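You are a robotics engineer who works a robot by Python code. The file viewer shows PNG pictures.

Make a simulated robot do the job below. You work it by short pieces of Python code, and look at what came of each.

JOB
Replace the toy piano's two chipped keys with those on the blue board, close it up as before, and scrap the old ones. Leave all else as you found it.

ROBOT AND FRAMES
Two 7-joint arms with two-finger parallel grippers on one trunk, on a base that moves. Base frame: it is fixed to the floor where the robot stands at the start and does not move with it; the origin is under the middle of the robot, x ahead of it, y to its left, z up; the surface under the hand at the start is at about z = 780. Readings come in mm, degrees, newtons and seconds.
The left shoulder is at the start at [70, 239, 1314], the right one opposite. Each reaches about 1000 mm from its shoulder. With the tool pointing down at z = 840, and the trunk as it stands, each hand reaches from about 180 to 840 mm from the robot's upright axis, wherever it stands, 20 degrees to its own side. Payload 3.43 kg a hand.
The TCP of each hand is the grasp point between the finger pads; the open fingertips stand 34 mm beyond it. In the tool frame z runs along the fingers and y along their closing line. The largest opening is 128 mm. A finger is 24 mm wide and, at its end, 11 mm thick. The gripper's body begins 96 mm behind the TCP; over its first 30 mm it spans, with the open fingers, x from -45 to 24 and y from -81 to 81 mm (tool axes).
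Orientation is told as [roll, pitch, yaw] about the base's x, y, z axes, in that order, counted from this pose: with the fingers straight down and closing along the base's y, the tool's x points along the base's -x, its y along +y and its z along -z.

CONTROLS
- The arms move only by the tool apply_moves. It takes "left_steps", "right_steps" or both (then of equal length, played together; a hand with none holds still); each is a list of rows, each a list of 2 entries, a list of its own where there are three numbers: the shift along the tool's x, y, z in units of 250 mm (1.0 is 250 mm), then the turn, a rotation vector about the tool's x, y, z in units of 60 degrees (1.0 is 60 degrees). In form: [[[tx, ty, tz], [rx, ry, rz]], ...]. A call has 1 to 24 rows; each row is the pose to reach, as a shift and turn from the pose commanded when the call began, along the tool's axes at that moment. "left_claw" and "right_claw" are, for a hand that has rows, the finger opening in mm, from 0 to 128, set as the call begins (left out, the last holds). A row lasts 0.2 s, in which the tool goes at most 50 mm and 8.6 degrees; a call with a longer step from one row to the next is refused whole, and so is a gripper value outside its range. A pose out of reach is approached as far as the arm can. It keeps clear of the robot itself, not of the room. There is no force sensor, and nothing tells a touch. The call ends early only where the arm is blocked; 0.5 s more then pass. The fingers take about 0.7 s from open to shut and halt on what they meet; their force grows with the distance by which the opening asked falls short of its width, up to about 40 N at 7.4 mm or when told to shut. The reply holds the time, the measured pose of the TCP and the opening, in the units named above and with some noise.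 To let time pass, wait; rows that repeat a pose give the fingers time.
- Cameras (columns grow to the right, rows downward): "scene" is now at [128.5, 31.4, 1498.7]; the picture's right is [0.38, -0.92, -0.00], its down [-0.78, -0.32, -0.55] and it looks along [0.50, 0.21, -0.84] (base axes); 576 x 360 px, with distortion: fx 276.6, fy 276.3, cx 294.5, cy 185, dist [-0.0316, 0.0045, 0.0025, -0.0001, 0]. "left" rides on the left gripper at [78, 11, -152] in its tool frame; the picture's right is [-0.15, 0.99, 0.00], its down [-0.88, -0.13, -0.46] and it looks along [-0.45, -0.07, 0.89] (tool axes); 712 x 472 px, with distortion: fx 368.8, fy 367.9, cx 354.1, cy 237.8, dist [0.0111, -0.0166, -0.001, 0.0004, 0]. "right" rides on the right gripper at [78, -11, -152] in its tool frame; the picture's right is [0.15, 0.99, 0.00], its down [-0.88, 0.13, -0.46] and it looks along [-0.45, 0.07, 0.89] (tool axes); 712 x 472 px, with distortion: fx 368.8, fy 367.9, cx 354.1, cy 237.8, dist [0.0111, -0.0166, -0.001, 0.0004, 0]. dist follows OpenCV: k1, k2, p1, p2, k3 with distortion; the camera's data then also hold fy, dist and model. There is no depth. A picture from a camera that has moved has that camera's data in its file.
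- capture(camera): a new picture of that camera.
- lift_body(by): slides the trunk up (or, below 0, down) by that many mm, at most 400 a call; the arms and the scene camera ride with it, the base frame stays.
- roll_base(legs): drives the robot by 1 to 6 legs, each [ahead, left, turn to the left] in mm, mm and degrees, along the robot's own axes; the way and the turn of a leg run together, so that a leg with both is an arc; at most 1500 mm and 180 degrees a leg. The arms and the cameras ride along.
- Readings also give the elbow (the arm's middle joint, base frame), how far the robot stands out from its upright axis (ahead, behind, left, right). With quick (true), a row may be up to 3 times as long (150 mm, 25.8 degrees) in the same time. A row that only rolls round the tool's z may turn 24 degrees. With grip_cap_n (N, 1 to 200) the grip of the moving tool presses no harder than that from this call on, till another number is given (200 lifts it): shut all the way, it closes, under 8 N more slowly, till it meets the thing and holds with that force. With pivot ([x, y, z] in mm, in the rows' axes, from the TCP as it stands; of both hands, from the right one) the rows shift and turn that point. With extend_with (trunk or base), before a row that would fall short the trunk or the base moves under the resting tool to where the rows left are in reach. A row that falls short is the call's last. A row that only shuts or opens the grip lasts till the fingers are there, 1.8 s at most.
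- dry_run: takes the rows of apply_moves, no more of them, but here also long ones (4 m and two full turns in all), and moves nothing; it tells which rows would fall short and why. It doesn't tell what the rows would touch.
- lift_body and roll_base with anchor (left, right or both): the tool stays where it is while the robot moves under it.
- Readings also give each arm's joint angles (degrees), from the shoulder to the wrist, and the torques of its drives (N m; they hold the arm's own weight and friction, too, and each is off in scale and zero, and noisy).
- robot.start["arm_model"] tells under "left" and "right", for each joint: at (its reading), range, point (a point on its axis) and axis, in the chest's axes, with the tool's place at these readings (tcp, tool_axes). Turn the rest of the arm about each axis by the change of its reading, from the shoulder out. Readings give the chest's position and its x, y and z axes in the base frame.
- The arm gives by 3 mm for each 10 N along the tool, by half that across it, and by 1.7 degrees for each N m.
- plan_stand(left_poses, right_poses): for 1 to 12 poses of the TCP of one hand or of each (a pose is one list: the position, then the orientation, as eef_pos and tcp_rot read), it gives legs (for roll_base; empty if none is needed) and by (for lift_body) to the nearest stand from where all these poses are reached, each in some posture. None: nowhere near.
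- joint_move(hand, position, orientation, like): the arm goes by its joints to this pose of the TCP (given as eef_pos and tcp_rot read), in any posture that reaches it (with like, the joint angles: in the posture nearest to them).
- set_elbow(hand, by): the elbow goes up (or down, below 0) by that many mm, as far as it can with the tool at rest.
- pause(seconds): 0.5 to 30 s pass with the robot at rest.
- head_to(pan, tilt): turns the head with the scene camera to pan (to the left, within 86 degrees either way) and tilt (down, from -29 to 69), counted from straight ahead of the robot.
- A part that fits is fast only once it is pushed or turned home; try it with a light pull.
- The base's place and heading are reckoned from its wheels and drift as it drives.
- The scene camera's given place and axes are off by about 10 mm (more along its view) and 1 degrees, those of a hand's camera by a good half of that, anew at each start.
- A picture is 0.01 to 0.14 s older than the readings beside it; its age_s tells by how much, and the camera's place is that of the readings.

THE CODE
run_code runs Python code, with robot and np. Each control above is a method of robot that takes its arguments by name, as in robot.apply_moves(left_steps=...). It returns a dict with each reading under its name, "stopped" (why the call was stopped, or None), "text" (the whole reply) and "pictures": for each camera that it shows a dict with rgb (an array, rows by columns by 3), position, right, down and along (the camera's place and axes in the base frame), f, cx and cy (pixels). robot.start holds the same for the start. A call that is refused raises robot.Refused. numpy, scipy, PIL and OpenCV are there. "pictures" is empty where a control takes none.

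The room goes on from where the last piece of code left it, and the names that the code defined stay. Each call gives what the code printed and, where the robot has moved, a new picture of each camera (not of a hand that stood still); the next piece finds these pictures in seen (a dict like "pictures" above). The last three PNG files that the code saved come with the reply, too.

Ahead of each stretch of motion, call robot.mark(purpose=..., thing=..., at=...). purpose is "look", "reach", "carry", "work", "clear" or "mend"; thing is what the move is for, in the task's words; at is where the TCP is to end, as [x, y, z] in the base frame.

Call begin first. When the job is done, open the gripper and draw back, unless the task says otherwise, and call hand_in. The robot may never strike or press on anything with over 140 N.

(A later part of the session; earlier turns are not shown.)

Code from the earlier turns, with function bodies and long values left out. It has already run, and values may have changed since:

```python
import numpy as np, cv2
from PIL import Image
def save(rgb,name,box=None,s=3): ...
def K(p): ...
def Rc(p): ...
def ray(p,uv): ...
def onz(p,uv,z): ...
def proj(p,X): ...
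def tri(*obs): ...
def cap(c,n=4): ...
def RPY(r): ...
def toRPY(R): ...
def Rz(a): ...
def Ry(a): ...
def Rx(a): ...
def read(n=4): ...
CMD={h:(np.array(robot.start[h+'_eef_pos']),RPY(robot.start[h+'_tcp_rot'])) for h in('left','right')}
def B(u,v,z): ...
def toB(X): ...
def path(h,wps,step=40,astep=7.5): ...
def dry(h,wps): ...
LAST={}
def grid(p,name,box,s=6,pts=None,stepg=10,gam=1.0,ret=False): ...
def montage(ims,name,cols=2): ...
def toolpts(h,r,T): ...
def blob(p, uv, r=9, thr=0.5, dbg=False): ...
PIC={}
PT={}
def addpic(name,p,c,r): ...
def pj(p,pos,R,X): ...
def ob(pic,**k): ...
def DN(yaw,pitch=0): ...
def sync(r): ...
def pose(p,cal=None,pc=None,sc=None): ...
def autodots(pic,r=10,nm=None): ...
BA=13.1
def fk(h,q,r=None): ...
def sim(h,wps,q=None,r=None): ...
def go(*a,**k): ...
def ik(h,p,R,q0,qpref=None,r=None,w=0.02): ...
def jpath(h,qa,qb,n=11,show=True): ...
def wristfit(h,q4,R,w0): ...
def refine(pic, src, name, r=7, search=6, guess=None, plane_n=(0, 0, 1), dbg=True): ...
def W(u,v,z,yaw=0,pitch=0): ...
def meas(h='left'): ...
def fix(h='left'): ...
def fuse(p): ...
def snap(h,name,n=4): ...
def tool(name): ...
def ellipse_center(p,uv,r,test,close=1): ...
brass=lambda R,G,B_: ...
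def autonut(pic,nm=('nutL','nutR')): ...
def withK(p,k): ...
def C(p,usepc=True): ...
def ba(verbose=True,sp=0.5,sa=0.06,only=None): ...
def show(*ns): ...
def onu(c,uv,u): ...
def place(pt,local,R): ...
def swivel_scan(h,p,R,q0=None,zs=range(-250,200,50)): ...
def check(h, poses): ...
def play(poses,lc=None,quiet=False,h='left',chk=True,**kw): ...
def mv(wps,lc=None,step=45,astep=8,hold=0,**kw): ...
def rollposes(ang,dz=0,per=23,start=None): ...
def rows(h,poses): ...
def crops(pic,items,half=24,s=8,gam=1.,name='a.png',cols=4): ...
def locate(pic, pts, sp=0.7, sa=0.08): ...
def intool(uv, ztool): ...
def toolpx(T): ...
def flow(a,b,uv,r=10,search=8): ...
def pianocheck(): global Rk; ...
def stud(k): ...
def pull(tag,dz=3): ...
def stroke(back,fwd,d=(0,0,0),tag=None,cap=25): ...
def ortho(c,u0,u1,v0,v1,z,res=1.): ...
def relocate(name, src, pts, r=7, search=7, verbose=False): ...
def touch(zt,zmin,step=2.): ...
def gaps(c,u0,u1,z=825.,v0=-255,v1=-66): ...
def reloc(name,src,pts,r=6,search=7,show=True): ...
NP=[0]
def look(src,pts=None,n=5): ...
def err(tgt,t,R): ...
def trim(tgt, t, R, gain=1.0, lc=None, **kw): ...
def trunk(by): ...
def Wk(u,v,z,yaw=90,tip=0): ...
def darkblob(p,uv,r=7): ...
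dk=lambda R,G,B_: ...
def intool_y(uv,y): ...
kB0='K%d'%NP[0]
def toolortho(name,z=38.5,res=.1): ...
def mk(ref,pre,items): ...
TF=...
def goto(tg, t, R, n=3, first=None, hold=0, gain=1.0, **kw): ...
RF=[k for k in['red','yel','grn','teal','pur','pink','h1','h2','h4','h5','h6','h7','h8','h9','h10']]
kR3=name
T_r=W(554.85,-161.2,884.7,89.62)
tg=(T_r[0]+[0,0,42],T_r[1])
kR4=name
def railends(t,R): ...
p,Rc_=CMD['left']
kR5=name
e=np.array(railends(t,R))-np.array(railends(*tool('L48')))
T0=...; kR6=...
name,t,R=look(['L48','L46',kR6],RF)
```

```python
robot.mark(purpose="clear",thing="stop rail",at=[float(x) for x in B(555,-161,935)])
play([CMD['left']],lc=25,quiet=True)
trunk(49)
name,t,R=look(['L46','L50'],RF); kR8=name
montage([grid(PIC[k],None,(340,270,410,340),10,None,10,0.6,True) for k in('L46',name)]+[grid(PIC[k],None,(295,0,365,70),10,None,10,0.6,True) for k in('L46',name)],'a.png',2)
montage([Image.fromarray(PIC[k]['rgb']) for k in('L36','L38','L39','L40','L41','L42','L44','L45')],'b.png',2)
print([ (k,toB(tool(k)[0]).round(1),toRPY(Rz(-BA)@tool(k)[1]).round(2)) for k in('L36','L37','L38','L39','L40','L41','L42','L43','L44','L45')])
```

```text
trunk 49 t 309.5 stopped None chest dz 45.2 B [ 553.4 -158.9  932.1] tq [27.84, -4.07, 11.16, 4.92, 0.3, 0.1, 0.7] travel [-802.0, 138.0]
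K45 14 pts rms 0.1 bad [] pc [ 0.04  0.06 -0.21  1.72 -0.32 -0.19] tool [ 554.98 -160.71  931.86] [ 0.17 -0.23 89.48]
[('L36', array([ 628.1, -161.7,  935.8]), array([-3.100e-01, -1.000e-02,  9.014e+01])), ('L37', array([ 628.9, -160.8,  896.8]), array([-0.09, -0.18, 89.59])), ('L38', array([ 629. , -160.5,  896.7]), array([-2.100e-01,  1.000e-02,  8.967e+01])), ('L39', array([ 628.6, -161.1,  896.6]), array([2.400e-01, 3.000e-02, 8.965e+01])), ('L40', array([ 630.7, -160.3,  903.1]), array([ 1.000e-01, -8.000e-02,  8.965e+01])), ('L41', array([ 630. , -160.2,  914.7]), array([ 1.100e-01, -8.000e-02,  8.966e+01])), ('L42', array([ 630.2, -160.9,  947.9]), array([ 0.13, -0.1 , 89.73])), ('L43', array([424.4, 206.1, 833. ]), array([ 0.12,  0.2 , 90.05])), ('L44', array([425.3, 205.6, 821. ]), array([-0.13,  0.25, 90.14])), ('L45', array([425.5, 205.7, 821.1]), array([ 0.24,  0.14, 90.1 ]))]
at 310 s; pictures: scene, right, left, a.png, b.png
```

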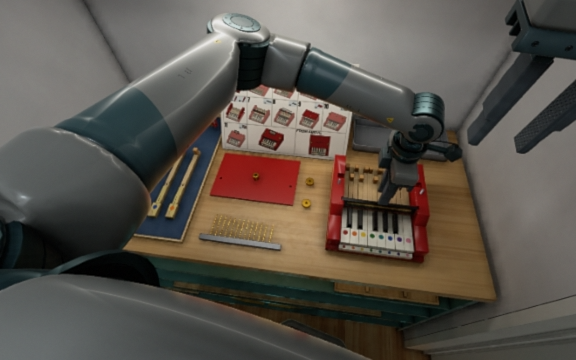

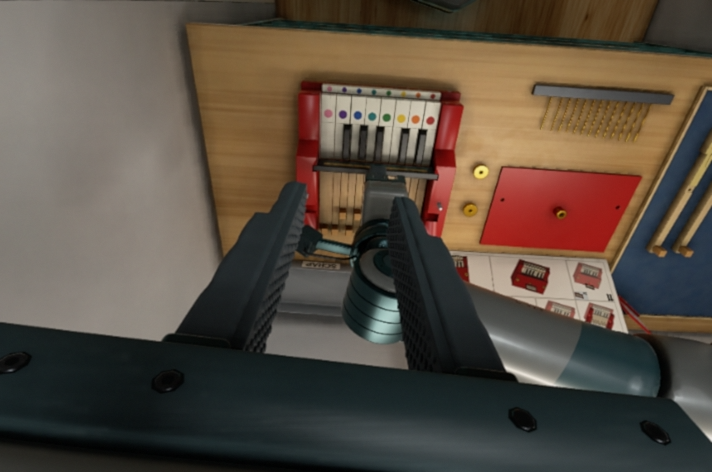

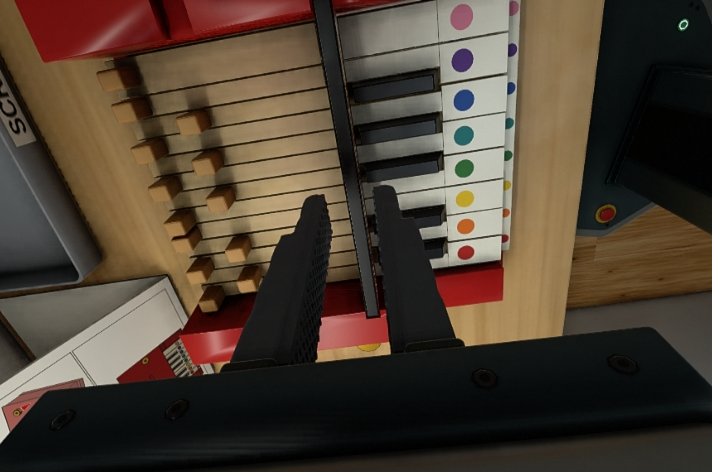

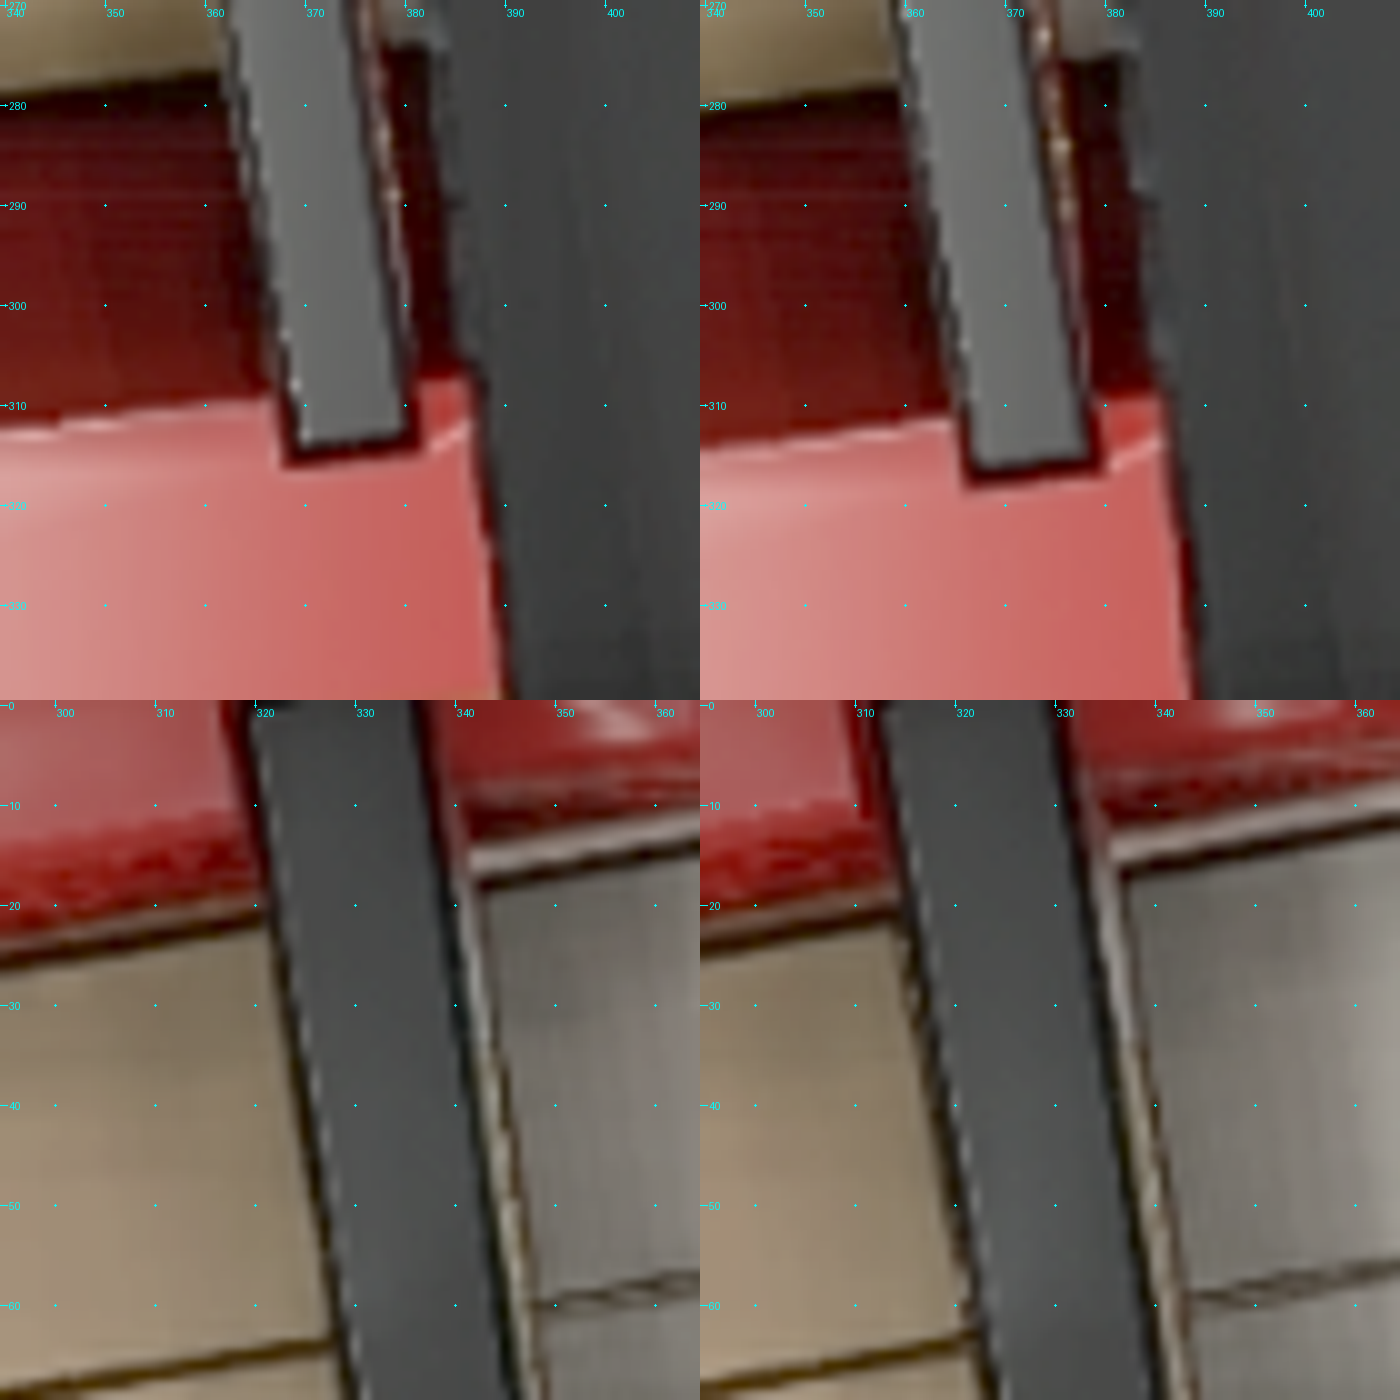

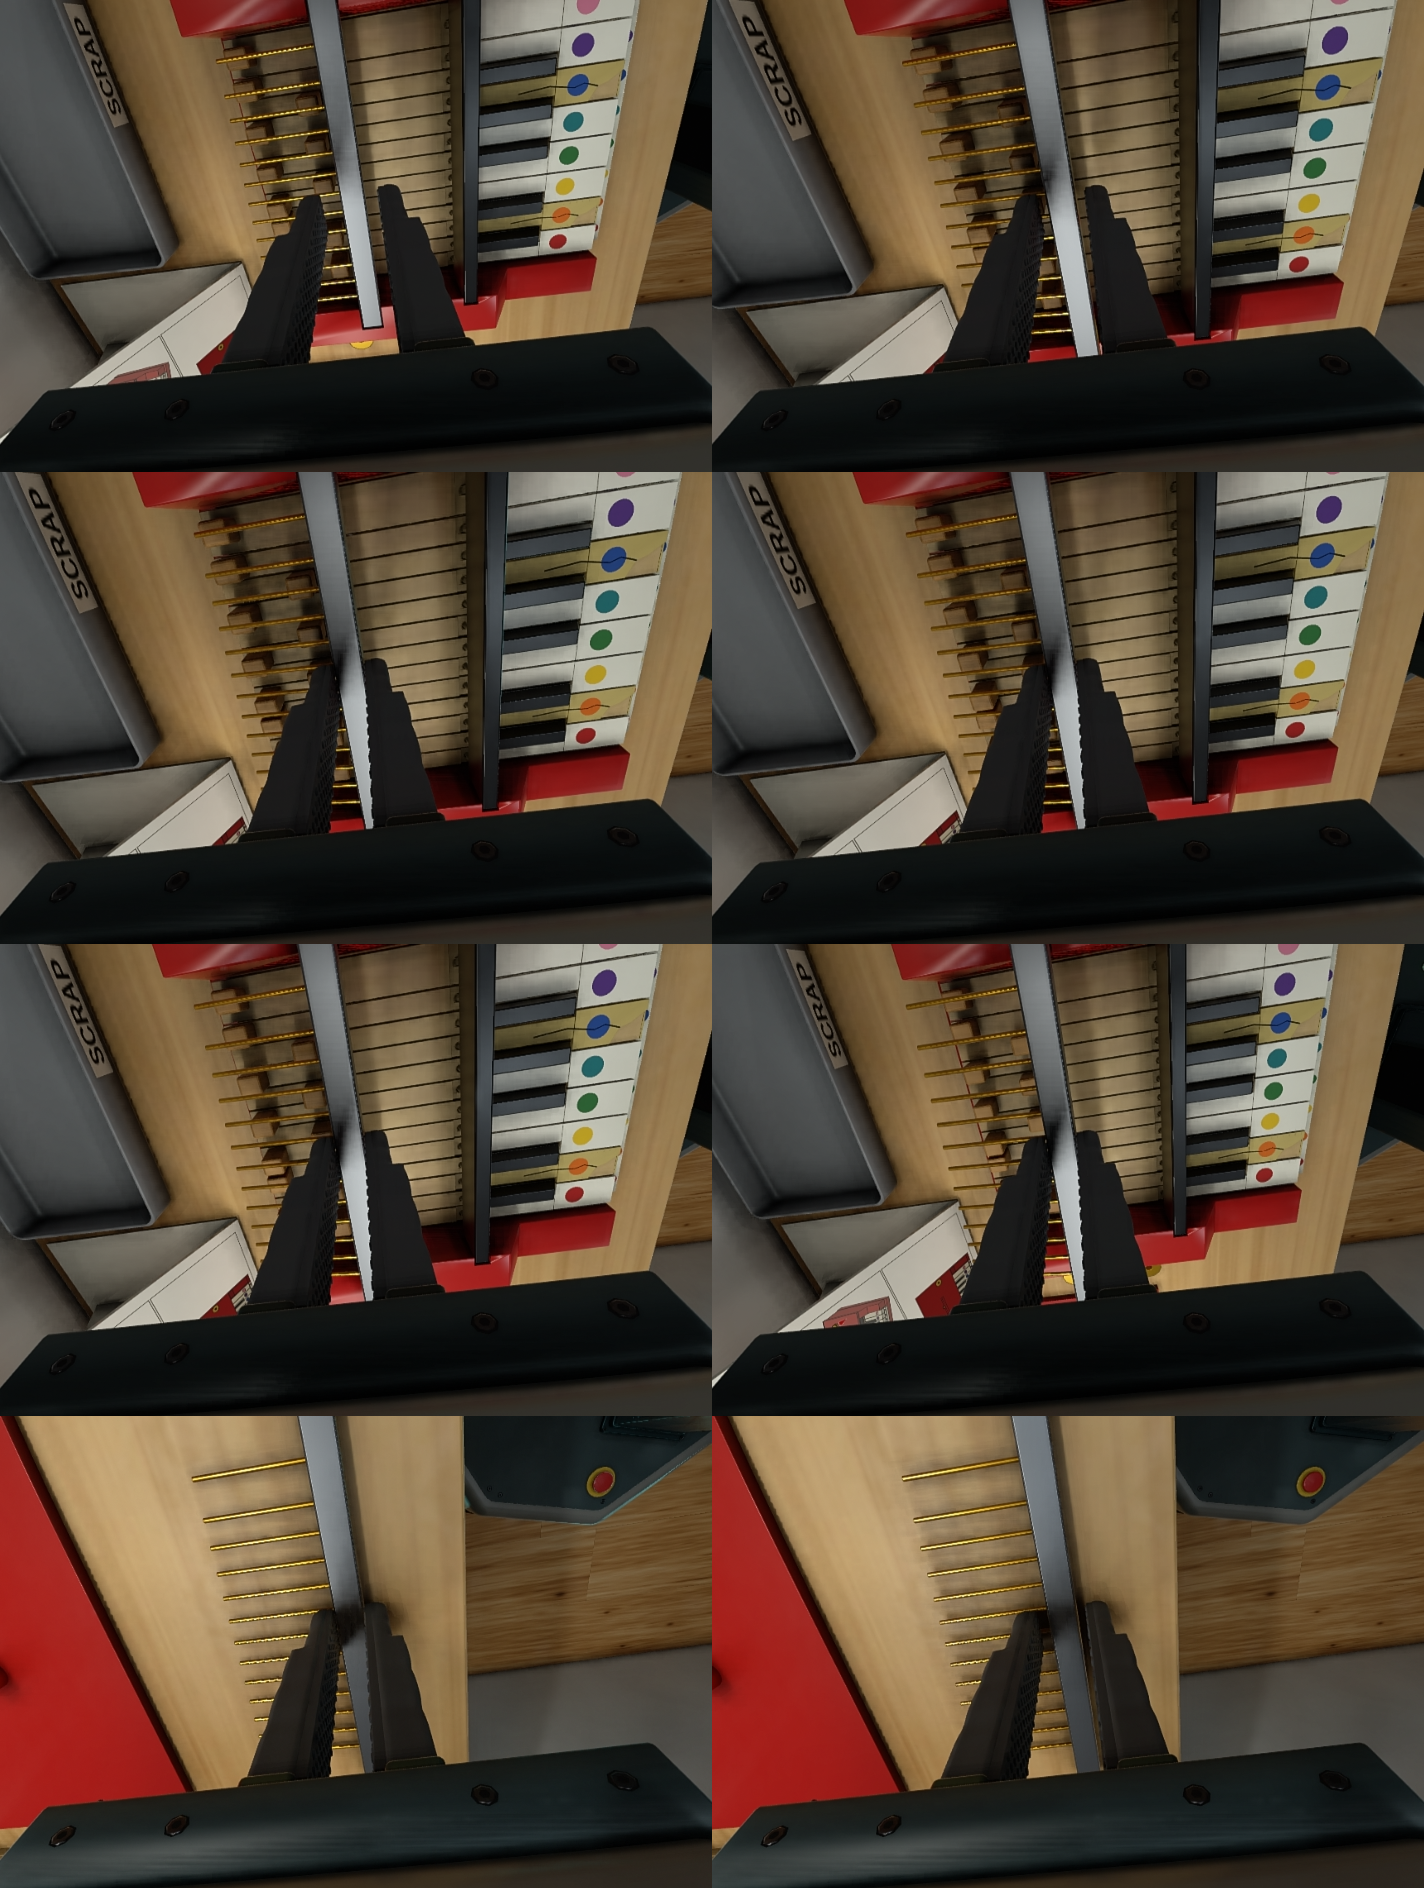

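```python
robot.mark(purpose="reach",thing="tone bar",at=[float(x) for x in B(425.5,205.7,821.3)])
fix()
wp=[W(520,-30,935,90),W(440,170,885,90),W(425.5,207,850,89.9)]
sim('left',wp)
mv(wp,hold=1)
snap('left','K46',5); NP[0]=46
grid(PIC['L45'],'a.png',(0,0,712,400),2,None,20); grid(PIC['K46'],'b.png',(0,0,712,400),2,[proj(C('K46'),PT[k]) for k in TF],20)
```

```text
left elbow v extreme 510.0 worst swivel 539.0 miss 0.0 dist 550.0 q end [  73.   58. -120.  136. -131.   68.   12.]
t 312.7 B [425.4 205.9 849.1] rpy [0.0, 0.3, 103.2] err [-0.1 -1.1 -0.9] [-0.3 -0.1  0.2] gap 25.2 q [72.1, 57.4, -119.4, 136.3, -131.6, 68.7, 12.9] elb [ 465.  508. 1227.] tq [15.98, 1.2, 7.49, 7.96, 0.29, 0.11, 0.69]
at 313 s; pictures: scene, left, a.png, b.png
```

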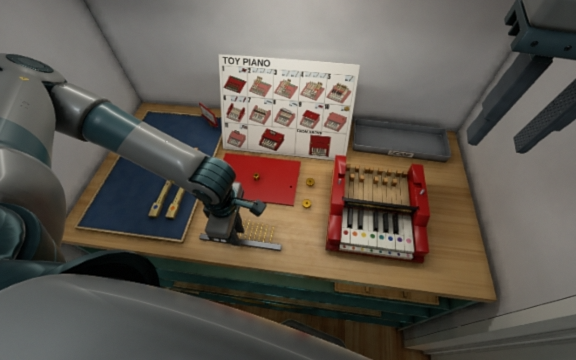

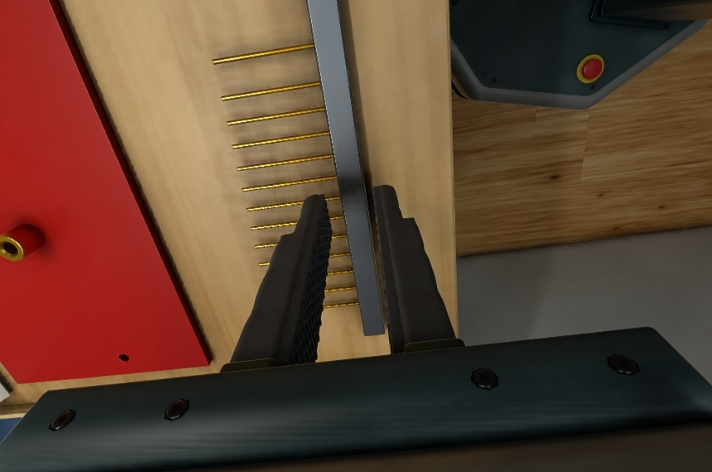

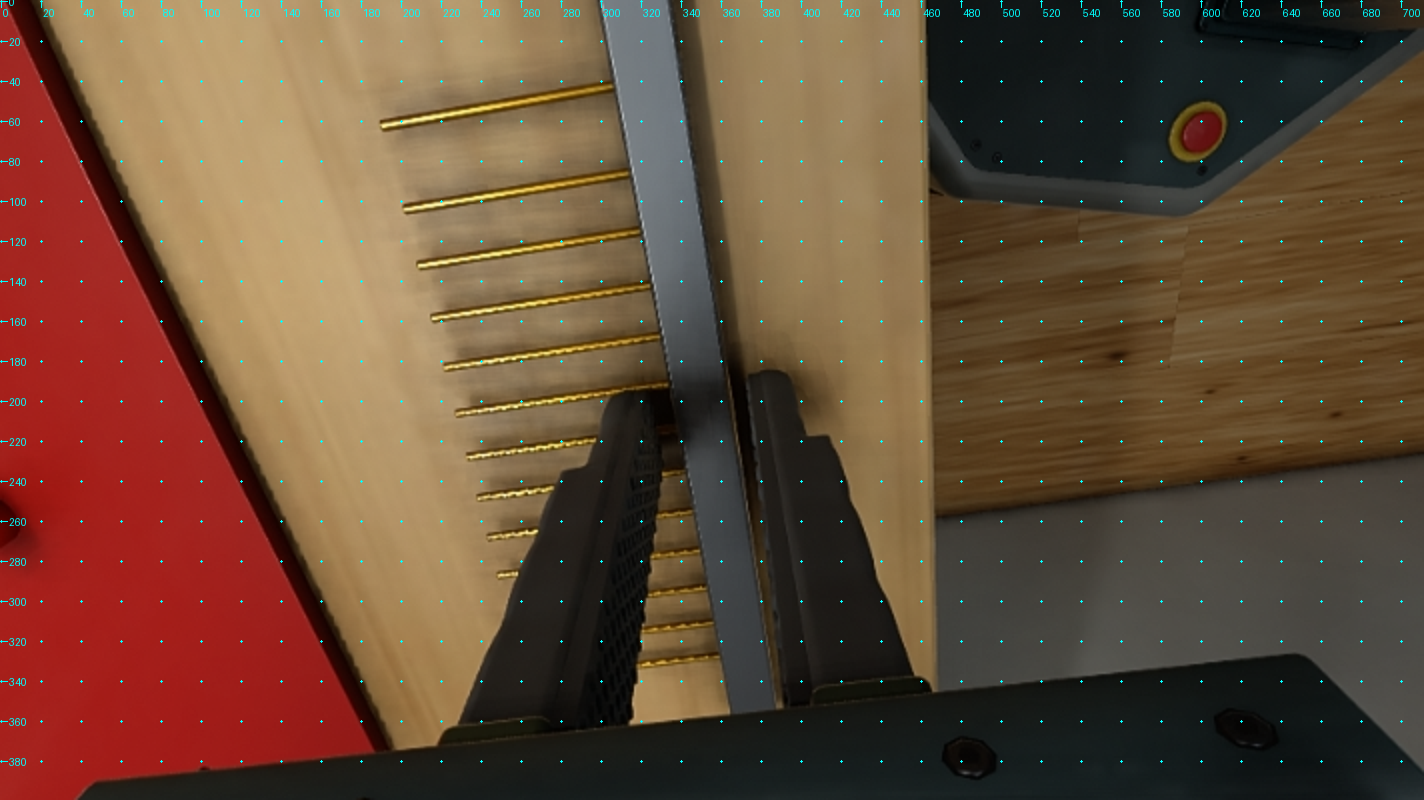

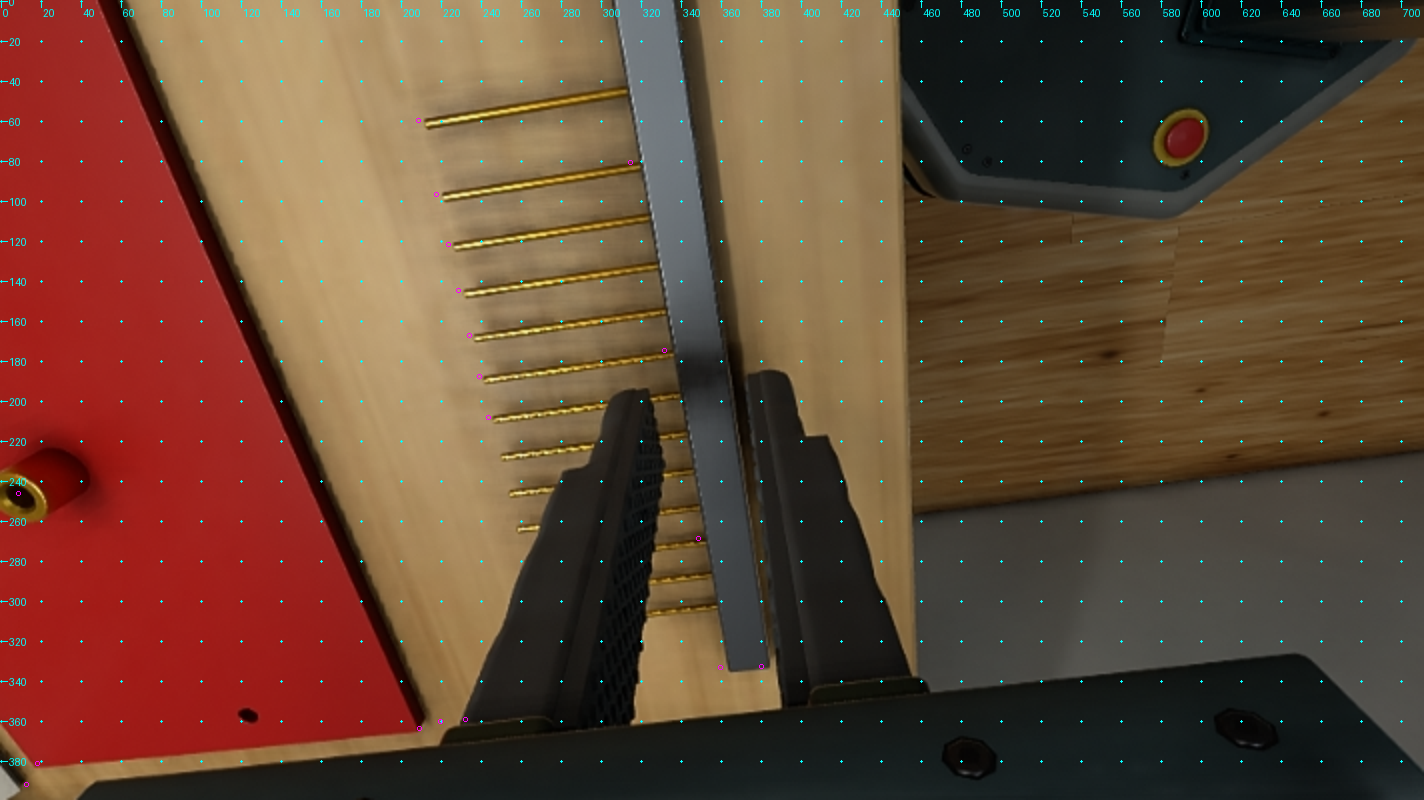

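```python
BFt=mk('L45','r',[(190,62.5,785),(201,104.5,785),(208,132.5,785),(215,158.5,785),(221.5,183.5,785),(227.5,206,785),(233,228,785),(238,248,785),(243.5,268,785),(305.5,42.5,787),(313.5,85.5,787),(319.5,115,787),(324.5,142,787),(329.5,167.5,787),(357.5,311,787),(359.5,328,787)])
t,R=reloc('K46',['L45'],BFt,search=7)
t45,R45=tool('L45'); G_b2=(t45,R45); print(err(G_b2,t,R))
T0=np.array(LAST['left_joint torques'])
goto((t45+[0,0,2.5],W(0,0,0,90.1)[1]),t,R,3,gain=.8)
name,t,R=look(['L45'],BFt); kT1=name
print(err(G_b2,t,R),(np.array(LAST['left_joint torques'])-T0).round(1))
```

```text
K46 16 pts rms 0.06 bad [] pc [ 0.02  0.   -0.23 -0.04 -0.83 -0.45] tool [424.96 204.86 848.83] [-4.000e-02  3.900e-01  9.041e+01]
(array([-0.54198913, -0.81343395, 27.76846785]), array([-0.24978787, -0.28311979,  0.31673317]))
t 313.9 B [426.6 205.3 825.1] rpy [0.1, -0.2, 102.8] err [ 0.7 -2.3  0.4] [-0.2  0.   0.1] gap 25.2 q [69.2, 56.0, -119.6, 133.1, -133.6, 67.3, 12.4] elb [ 470.  502. 1212.] tq [16.62, 1.72, 7.6, 8.08, 0.35, -0.05, 0.54]
K47 16 pts rms 0.09 bad [] pc [ 0.01 -0.03 -0.19 -1.17 -1.09 -1.04] tool [425.09 205.03 823.73] [ 0.09 -0.16 89.91]
(array([-0.41192852, -0.64825027,  2.66743653]), array([ 0.29425014, -0.15226506, -0.18354866])) [ 0.6  0.5  0.1  0.1  0.1 -0.2 -0.1]
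at 314 s; pictures: scene, left
```

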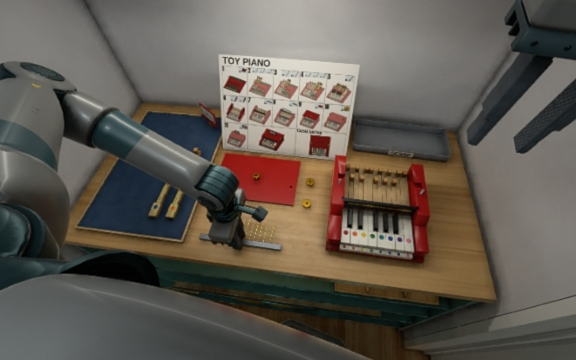

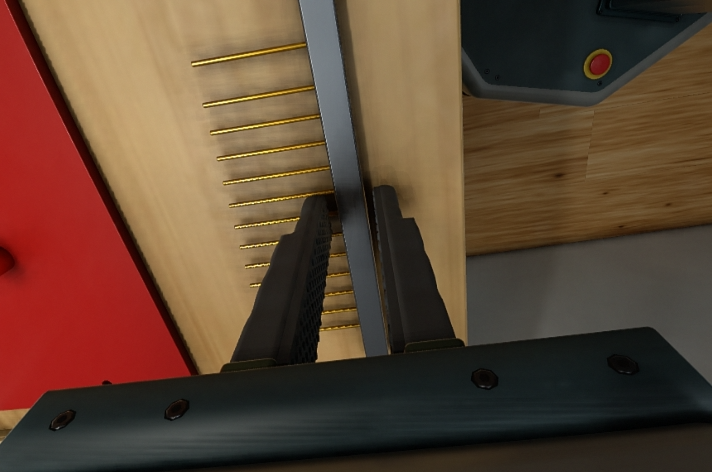

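```python
p,Rc_=CMD['left']
play([(p+B(.3,.5,-2.7),Rc_)],quiet=True,chk=False)
name,t,R=look(['L45'],BFt); kT2=name
print(err(G_b2,t,R),(np.array(LAST['left_joint torques'])-T0).round(1))
if abs(err(G_b2,t,R)[0][2])<.8:
    play([CMD['left']],lc=0,grip_cap_n=40)
    name,t,R=look(['L45'],BFt); kT3=name; print(err(G_b2,t,R))
    robot.mark(purpose="carry",thing="tone bar",at=[float(x) for x in B(629.8,-161,897.5)])
    p,Rc_=CMD['left']
    mv([(p+[0,0,8],Rc_),(p+[0,0,24],Rc_)],step=16)
    snap('left','T4',5)
    for ref in('L39','L42','L43','L44'): print(ref,[flow(ref,'T4',np.array(uv,float),6,6)[0] for uv in((192,62),(203,104),(217,158),(229,206),(305,43),(329,167),(357,311))])
    montage([Image.fromarray(PIC[k]['rgb']) for k in('L43','T4')],'a.png',2)
```

```text
K48 16 pts rms 0.09 bad ['r8'] pc [-0.   -0.02 -0.17 -1.15 -0.87  0.33] tool [425.4  205.14 820.98] [ 0.1  -0.14 89.91]
(array([-0.10409725, -0.53327573, -0.08115859]), array([ 0.27247969, -0.13828495, -0.1890774 ])) [ 0.8  1.1 -0.7 -0.2 -0.1 -0.2 -0. ]
t 315.0 B [426.8 206.5 820.4] rpy [0.2, -0.1, 102.8] err [ 0.6 -1.6 -1.6] [-0.3  0.1  0.1] gap 15.4 q [68.9, 56.0, -119.7, 132.7, -133.7, 66.9, 12.2] elb [ 466.  504. 1214.] tq [16.95, 2.28, 7.56, 7.87, 0.03, 0.24, 0.7]
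K49 16 pts rms 0.11 bad ['r6'] pc [ 0.    0.01 -0.16 -0.7  -1.2   0.25] tool [425.13 205.16 820.95] [ 2.300e-01 -7.000e-02  8.989e+01]
(array([-0.37213348, -0.51806765, -0.12059179]), array([ 0.20329892, -0.01661142, -0.20676854]))
t 315.9 B [426.8 205.6 844.7] rpy [0.1, -0.1, 102.8] err [ 0.6 -2.5 -1.3] [-0.3 -0.   0.1] gap 15.4 q [72.2, 56.9, -120.0, 135.6, -131.6, 68.4, 12.6] elb [ 469.  507. 1227.] tq [18.76, 2.37, 8.25, 8.57, 0.31, 0.12, 0.65]
L39 [array([-6.   ,  0.875]), array([-5.375,  1.875]), array([-5.25 ,  2.875]), array([-5.5 ,  3.75]), array([-0.125, -0.125]), array([-0.25 , -0.375]), array([ 3.5 , -5.75])]
L42 [array([-6.,  1.]), array([-5.25,  2.  ]), array([-5.125,  3.   ]), array([-5.5 ,  3.75]), array([-0.375,  0.   ]), array([-0.25, -0.25]), array([ 3.5  , -5.875])]
L43 [array([-5.25,  1.25]), array([-5.  ,  2.25]), array([-4.5  ,  3.125]), array([-4.,  4.]), array([-0.125,  0.375]), array([ 0.  , -0.25]), array([ 0.5, -1. ])]
L44 [array([-3.125,  1.   ]), array([-2.75,  1.5 ]), array([-2.75,  2.  ]), array([-2.75,  2.25]), array([-0.125,  0.375]), array([-0.125, -0.25 ]), array([1.125, 1.875])]
at 316 s; pictures: scene, left, a.png
```

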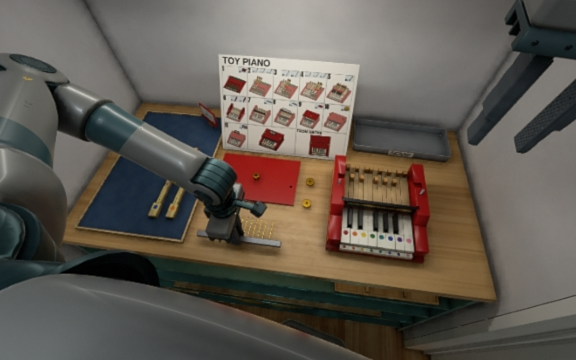

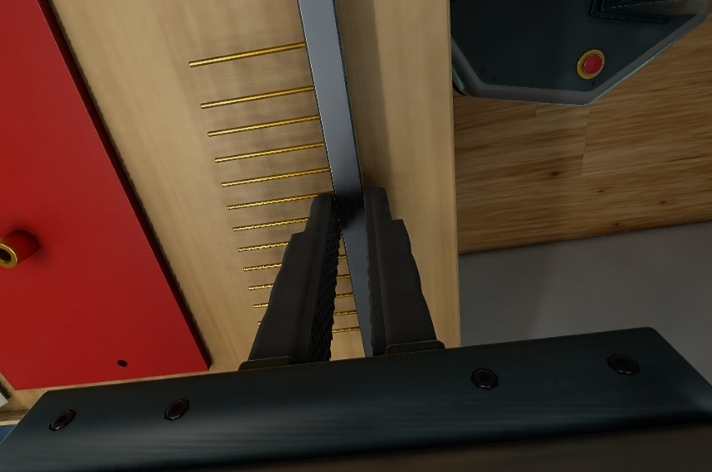

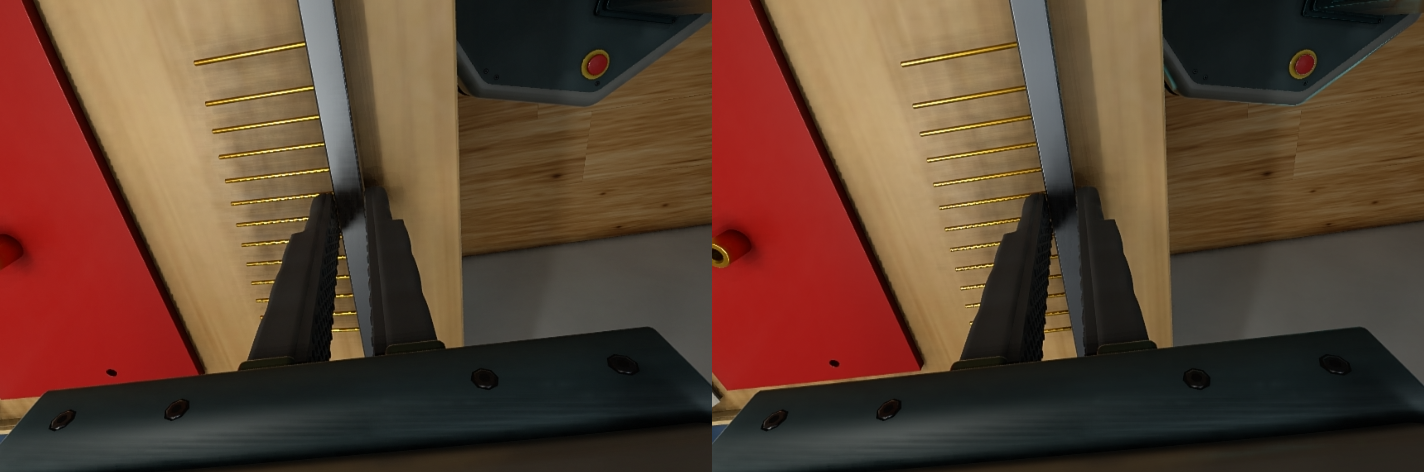

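```python
for ref in('L37','L38'): print(ref,[flow(ref,'T4',np.array(uv,float),6,6)[0] for uv in((192,62),(203,104),(209,132),(217,158),(229,206),(305,43),(313,85),(319,115),(329,167))])
def baredges(k,z=30.5):
    c=C('L15'); t,R=tool('L15'); xs=np.arange(-80,75,1.); ys=np.arange(-14,14,.05); X,Y=np.meshgrid(xs,ys)
    P=np.stack([X,Y,np.full(X.shape,z)],-1).reshape(-1,3)@R.T+t; uv=pj(c,c['position'],Rc(c),P).reshape(*X.shape,2).astype(np.float32)
    im=cv2.remap(PIC[k]['rgb'],uv[...,0],uv[...,1],cv2.INTER_CUBIC).astype(np.float32); f=im[...,0]-im[...,2]; out=[]
    for x0,x1 in((20,35),(38,52),(55,70)):
        pr=np.median(f[:,(xs>x0)&(xs<x1)],1); mid=np.median(pr[np.abs(ys)<4]); e=[]
        for s in(-1,1):
            i=np.argmin(np.abs(ys-4*s))
            while 0<i<len(ys)-1 and pr[i]<mid+14: i+=s
            e.append(ys[i])
        out.append(np.round(e,2).tolist())
    return out
for k in('L37','L38','L39','L42','L45','T4'): print(k,baredges(k))
fix()
wp=[W(430,200,885,90),W(470,130,945,90),W(610,-110,950,89.7),W(629.6,-161,935,89.6)]
mv(wp,hold=1)
snap('left','K50',5); NP[0]=50
grid(PIC['L38'],'a.png',(0,0,712,400),2,None,20); grid(PIC['K50'],'b.png',(0,0,712,400),2,None,20); grid(PIC['L36'],'c.png',(0,0,712,400),2,None,20)
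```

```text
L37 [array([-1.125,  0.   ]), array([-0.75,  0.25]), array([-0.875,  0.375]), array([-1. ,  0.5]), array([-0.25 ,  0.625]), array([ 0.75, -0.25]), array([ 0.5, -0.5]), array([ 0.375, -0.625]), array([ 0.25, -0.75])]
L38 [array([-2.   ,  0.125]), array([-1.625,  0.625]), array([-1.875,  0.875]), array([-2.   ,  1.125]), array([-2.625,  1.625]), array([ 0.875, -0.25 ]), array([ 0.5, -0.5]), array([ 0.5  , -0.625]), array([ 0.25, -0.75])]
L37 [[-8.15, 7.6], [-8.2, 7.55], [-8.2, 7.45]]
L38 [[-8.15, 7.2], [-8.4, 7.2], [-8.05, 7.15]]
L39 [[-8.1, 7.8], [-8.0, 7.8], [-7.9, 7.75]]
L42 [[-7.55, 7.7], [-7.4, 7.75], [-7.3, 7.75]]
L45 [[-6.65, 8.0], [-6.55, 7.9], [-6.45, 7.95]]
T4 [[-7.05, 7.7], [-7.05, 7.6], [-7.05, 7.7]]
t 320.2 B [ 628.6 -158.8  933.1] rpy [0.1, -0.2, 102.8] err [-1.   2.2 -1.9] [0.2 0.1 0.1] gap 15.4 q [81.9, 9.0, -102.0, 81.3, -96.2, 75.9, -3.2] elb [ 576.  167. 1259.] tq [31.76, -2.76, 11.74, 4.72, 0.22, -0.05, 0.68]
at 320 s; pictures: scene, left, a.png, b.png, c.png
```

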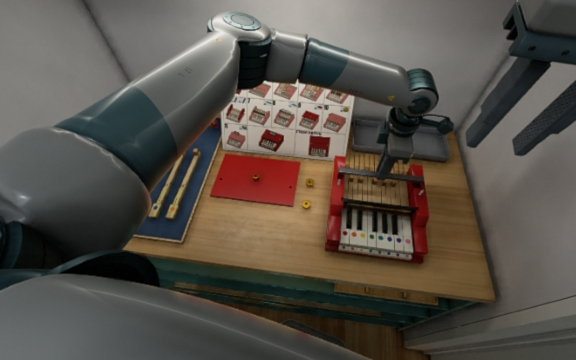

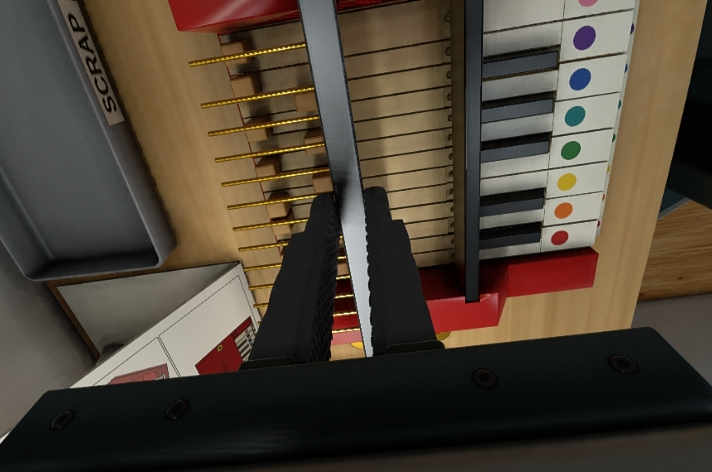

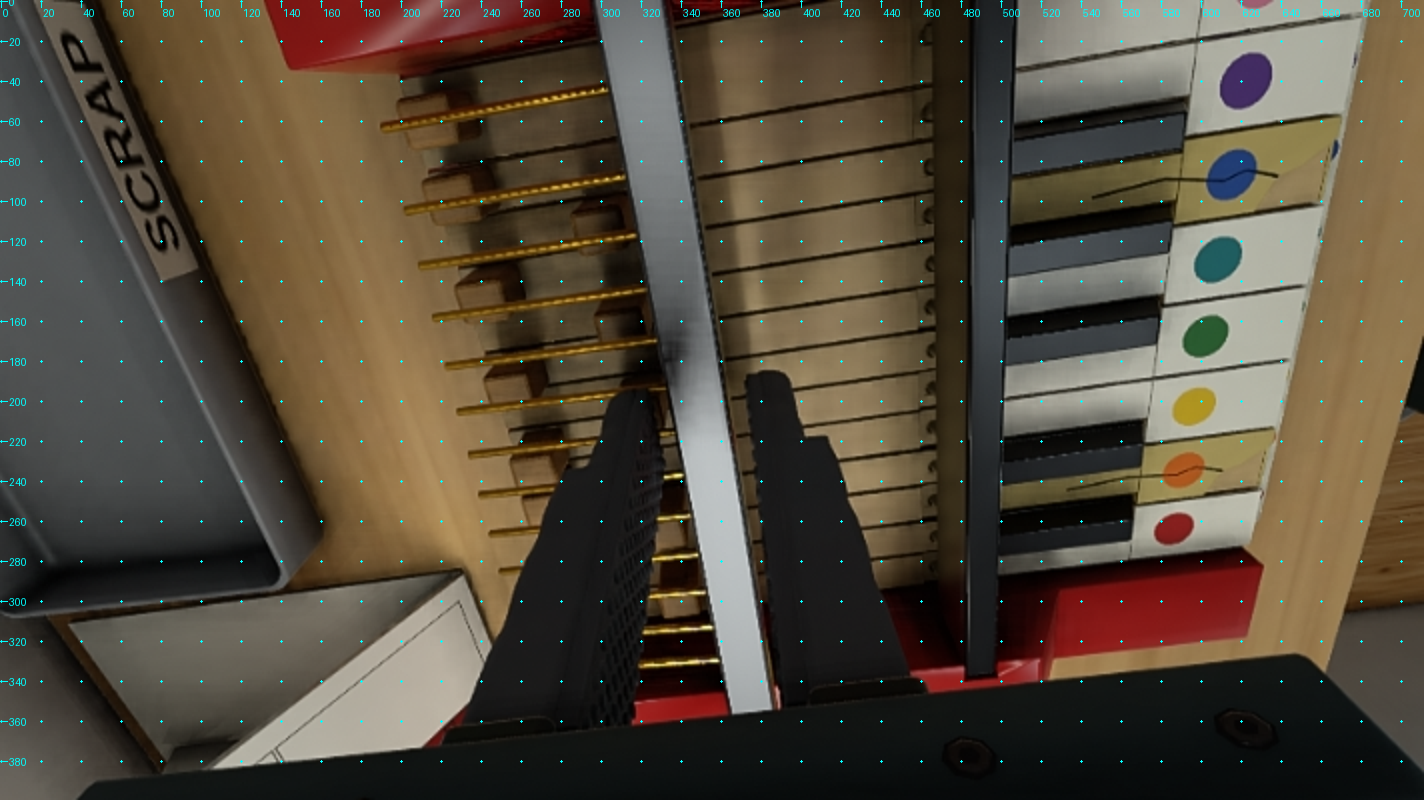

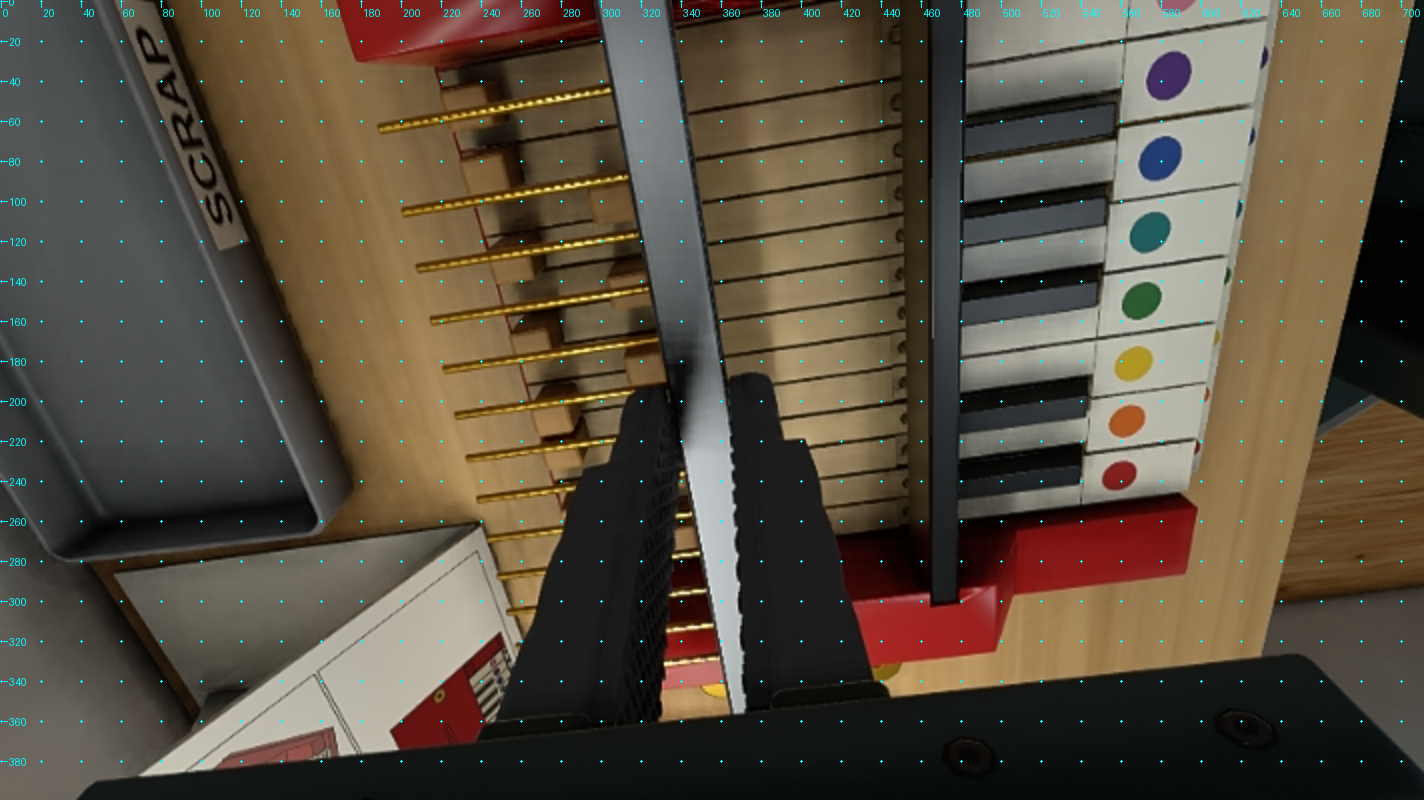

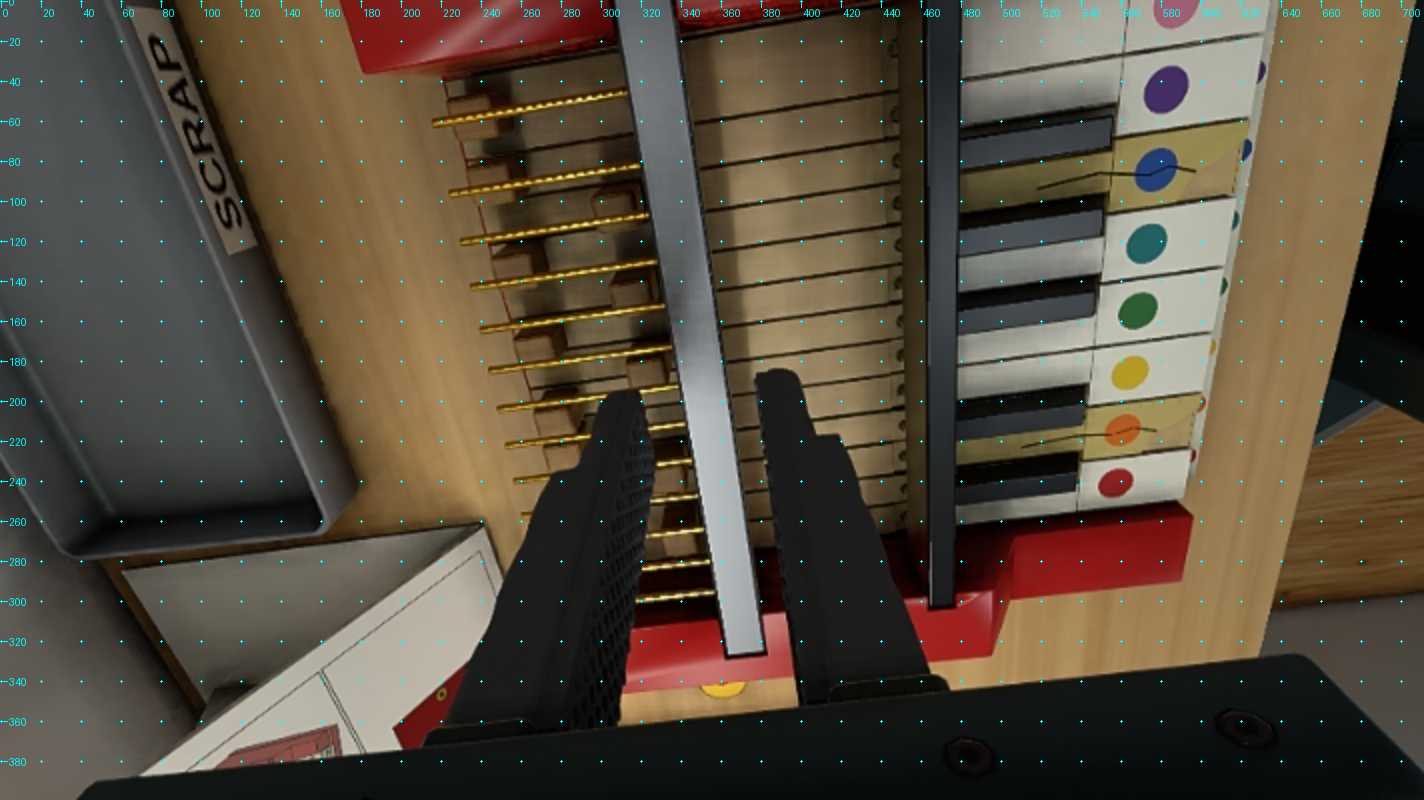

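```python
DOTS=['pur','teal','grn','yel','red']
ob('L38',rBi=(143.3,34.2)); refine('L38',kB0,'rBi',r=6,search=4); print()
t38,R38=reloc('L38',['L38'],DOTS+['rBi'])
NF=DOTS+['rBi']+mk('L38','n',[(79,139.5,800),(98.5,133.5,790),(621.5,273,836),(630.5,282,836),(622.5,317.5,836),(591.5,55,837),(586,109,837),(580,154,837),(230,284.5,779),(596,109,827),(651,141.5,827),(644,179.5,827)][:-3])
t37,R37=reloc('L37',['L38'],NF); t39,R39=reloc('L39',['L38'],NF); t36,R36=reloc('L36',['L38'],NF); reloc('L41',['L38'],NF)
t,R=reloc('K50',['L36','L38'],NF)
T_b=(t37+R37@np.array([-.25,-.25,0]),W(0,0,0,toRPY(Rz(-BA)@R37)[2])[1])
print(toB(T_b[0]),err(T_b,t,R))
```

```text
L38 rBi [ 1.25 -1.  ] 0.94; 
L38 6 pts rms 0.05 bad [] pc [ 0.03  0.02 -0.07  0.74  0.36  0.69] tool [ 629.22 -160.3   897.06] [-2.100e-01  4.000e-02  8.976e+01]
L37 15 pts rms 0.06 bad [] pc [ 0.09  0.04 -0.11  0.81  0.77  0.73] tool [ 629.18 -160.42  897.26] [-8.000e-02 -1.000e-01  8.974e+01]
L39 15 pts rms 0.05 bad [] pc [ 0.05  0.04 -0.12  0.87  0.98  0.79] tool [ 629.57 -160.43  897.35] [ 0.21  0.09 89.76]
L36 15 pts rms 0.23 bad [] pc [-0.07  0.05 -0.2   0.85 -0.75 -0.58] tool [ 628.2  -161.44  935.42] [-3.200e-01 -8.000e-02  9.033e+01]
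L41 15 pts rms 0.16 bad [] pc [-0.03  0.03 -0.15  0.29  0.47 -0.28] tool [ 630.28 -159.73  914.43] [ 8.000e-02 -1.000e-01  8.981e+01]
K50 15 pts rms 0.28 bad [] pc [-0.03 -0.02 -0.36  1.13 -0.12  0.41] tool [ 629.3  -158.56  933.32] [ 0.13 -0.19 90.07]
[ 629.4329701  -160.17330655  897.26464277] (array([-0.13791099,  1.61141297, 36.05281843]), array([0.18908885, 0.1340552 , 0.33060438]))
at 320 s; pictures: none, as the robot has not moved
```

```python
def barends(t,R): return np.array([toB(t+R@np.array([s*114,0,44])) for s in(-1,1)])
tg=(T_b[0]+[0,0,20],T_b[1])
goto(tg,t,R,2,gain=.8,quiet=True)
name,t,R=look(['L41','L38'],NF); kT5=name
print((barends(t,R)-barends(*T_b)).round(2),err(T_b,t,R))
```

```text
K51 15 pts rms 0.18 bad [] pc [-0.04  0.03 -0.23  0.77  0.14 -0.31] tool [ 629.26 -160.89  917.88] [-0.11  0.11 89.54]
[[ 0.31 -0.81 20.4 ]
 [-0.48 -0.81 20.84]] (array([-0.1725522 , -0.72128567, 20.62019086]), array([-0.11359084, -0.11307214, -0.19964272]))
at 321 s; pictures: scene, left
```

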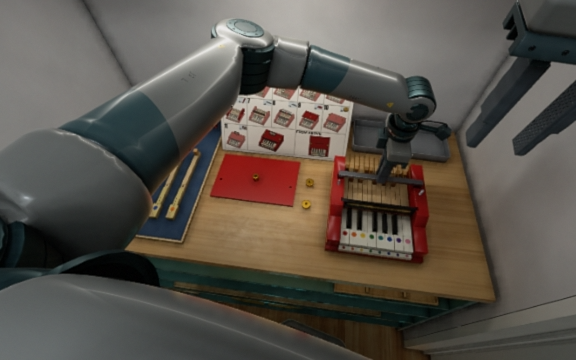

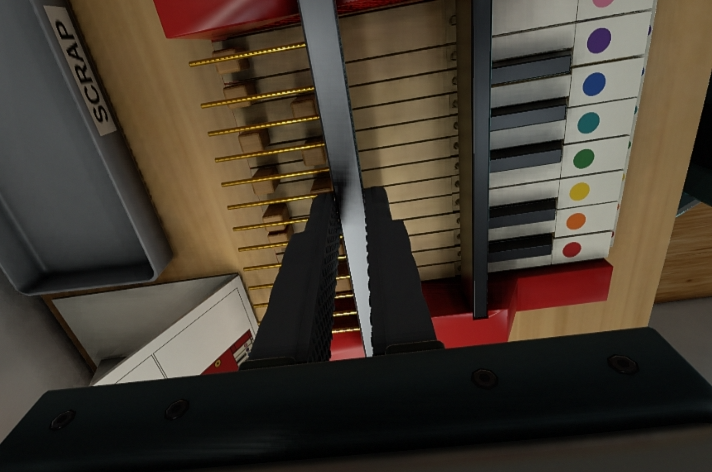

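```python
p,Rc_=CMD['left']
play([(p+B(.1,.8,-2),Rz(.17)@Rc_)],quiet=True,chk=False)
name,t,R=look(['L41','L38'],NF); kT6=name
e=barends(t,R)-barends(*T_b); print(e.round(2),err(T_b,t,R))
if np.abs(e[:,:2]).max()<.6:
    T0=np.array(LAST['left_joint torques'])
    trunk(-9)
    name,t,R=look(['L38','L41'],NF); kT7=name
    print((barends(t,R)-barends(*T_b)).round(2),(np.array(LAST['left_joint torques'])-T0).round(1))
    print([flow(kT6,kT7,np.array(uv,float),5,4)[0] for uv in((192,62),(203,104),(305,43),(313,85),(329,167))])
```

```text
K52 15 pts rms 0.18 bad [] pc [-0.01  0.03 -0.27  1.06  0.14  0.03] tool [ 628.92 -159.85  916.04] [-0.12  0.23 89.59]
[[-0.11  0.14 18.32]
 [-0.72  0.15 19.22]] (array([-0.50989653,  0.32054157, 18.77372814]), array([-0.22706632, -0.12078098, -0.15307737]))
at 321 s; pictures: scene
```

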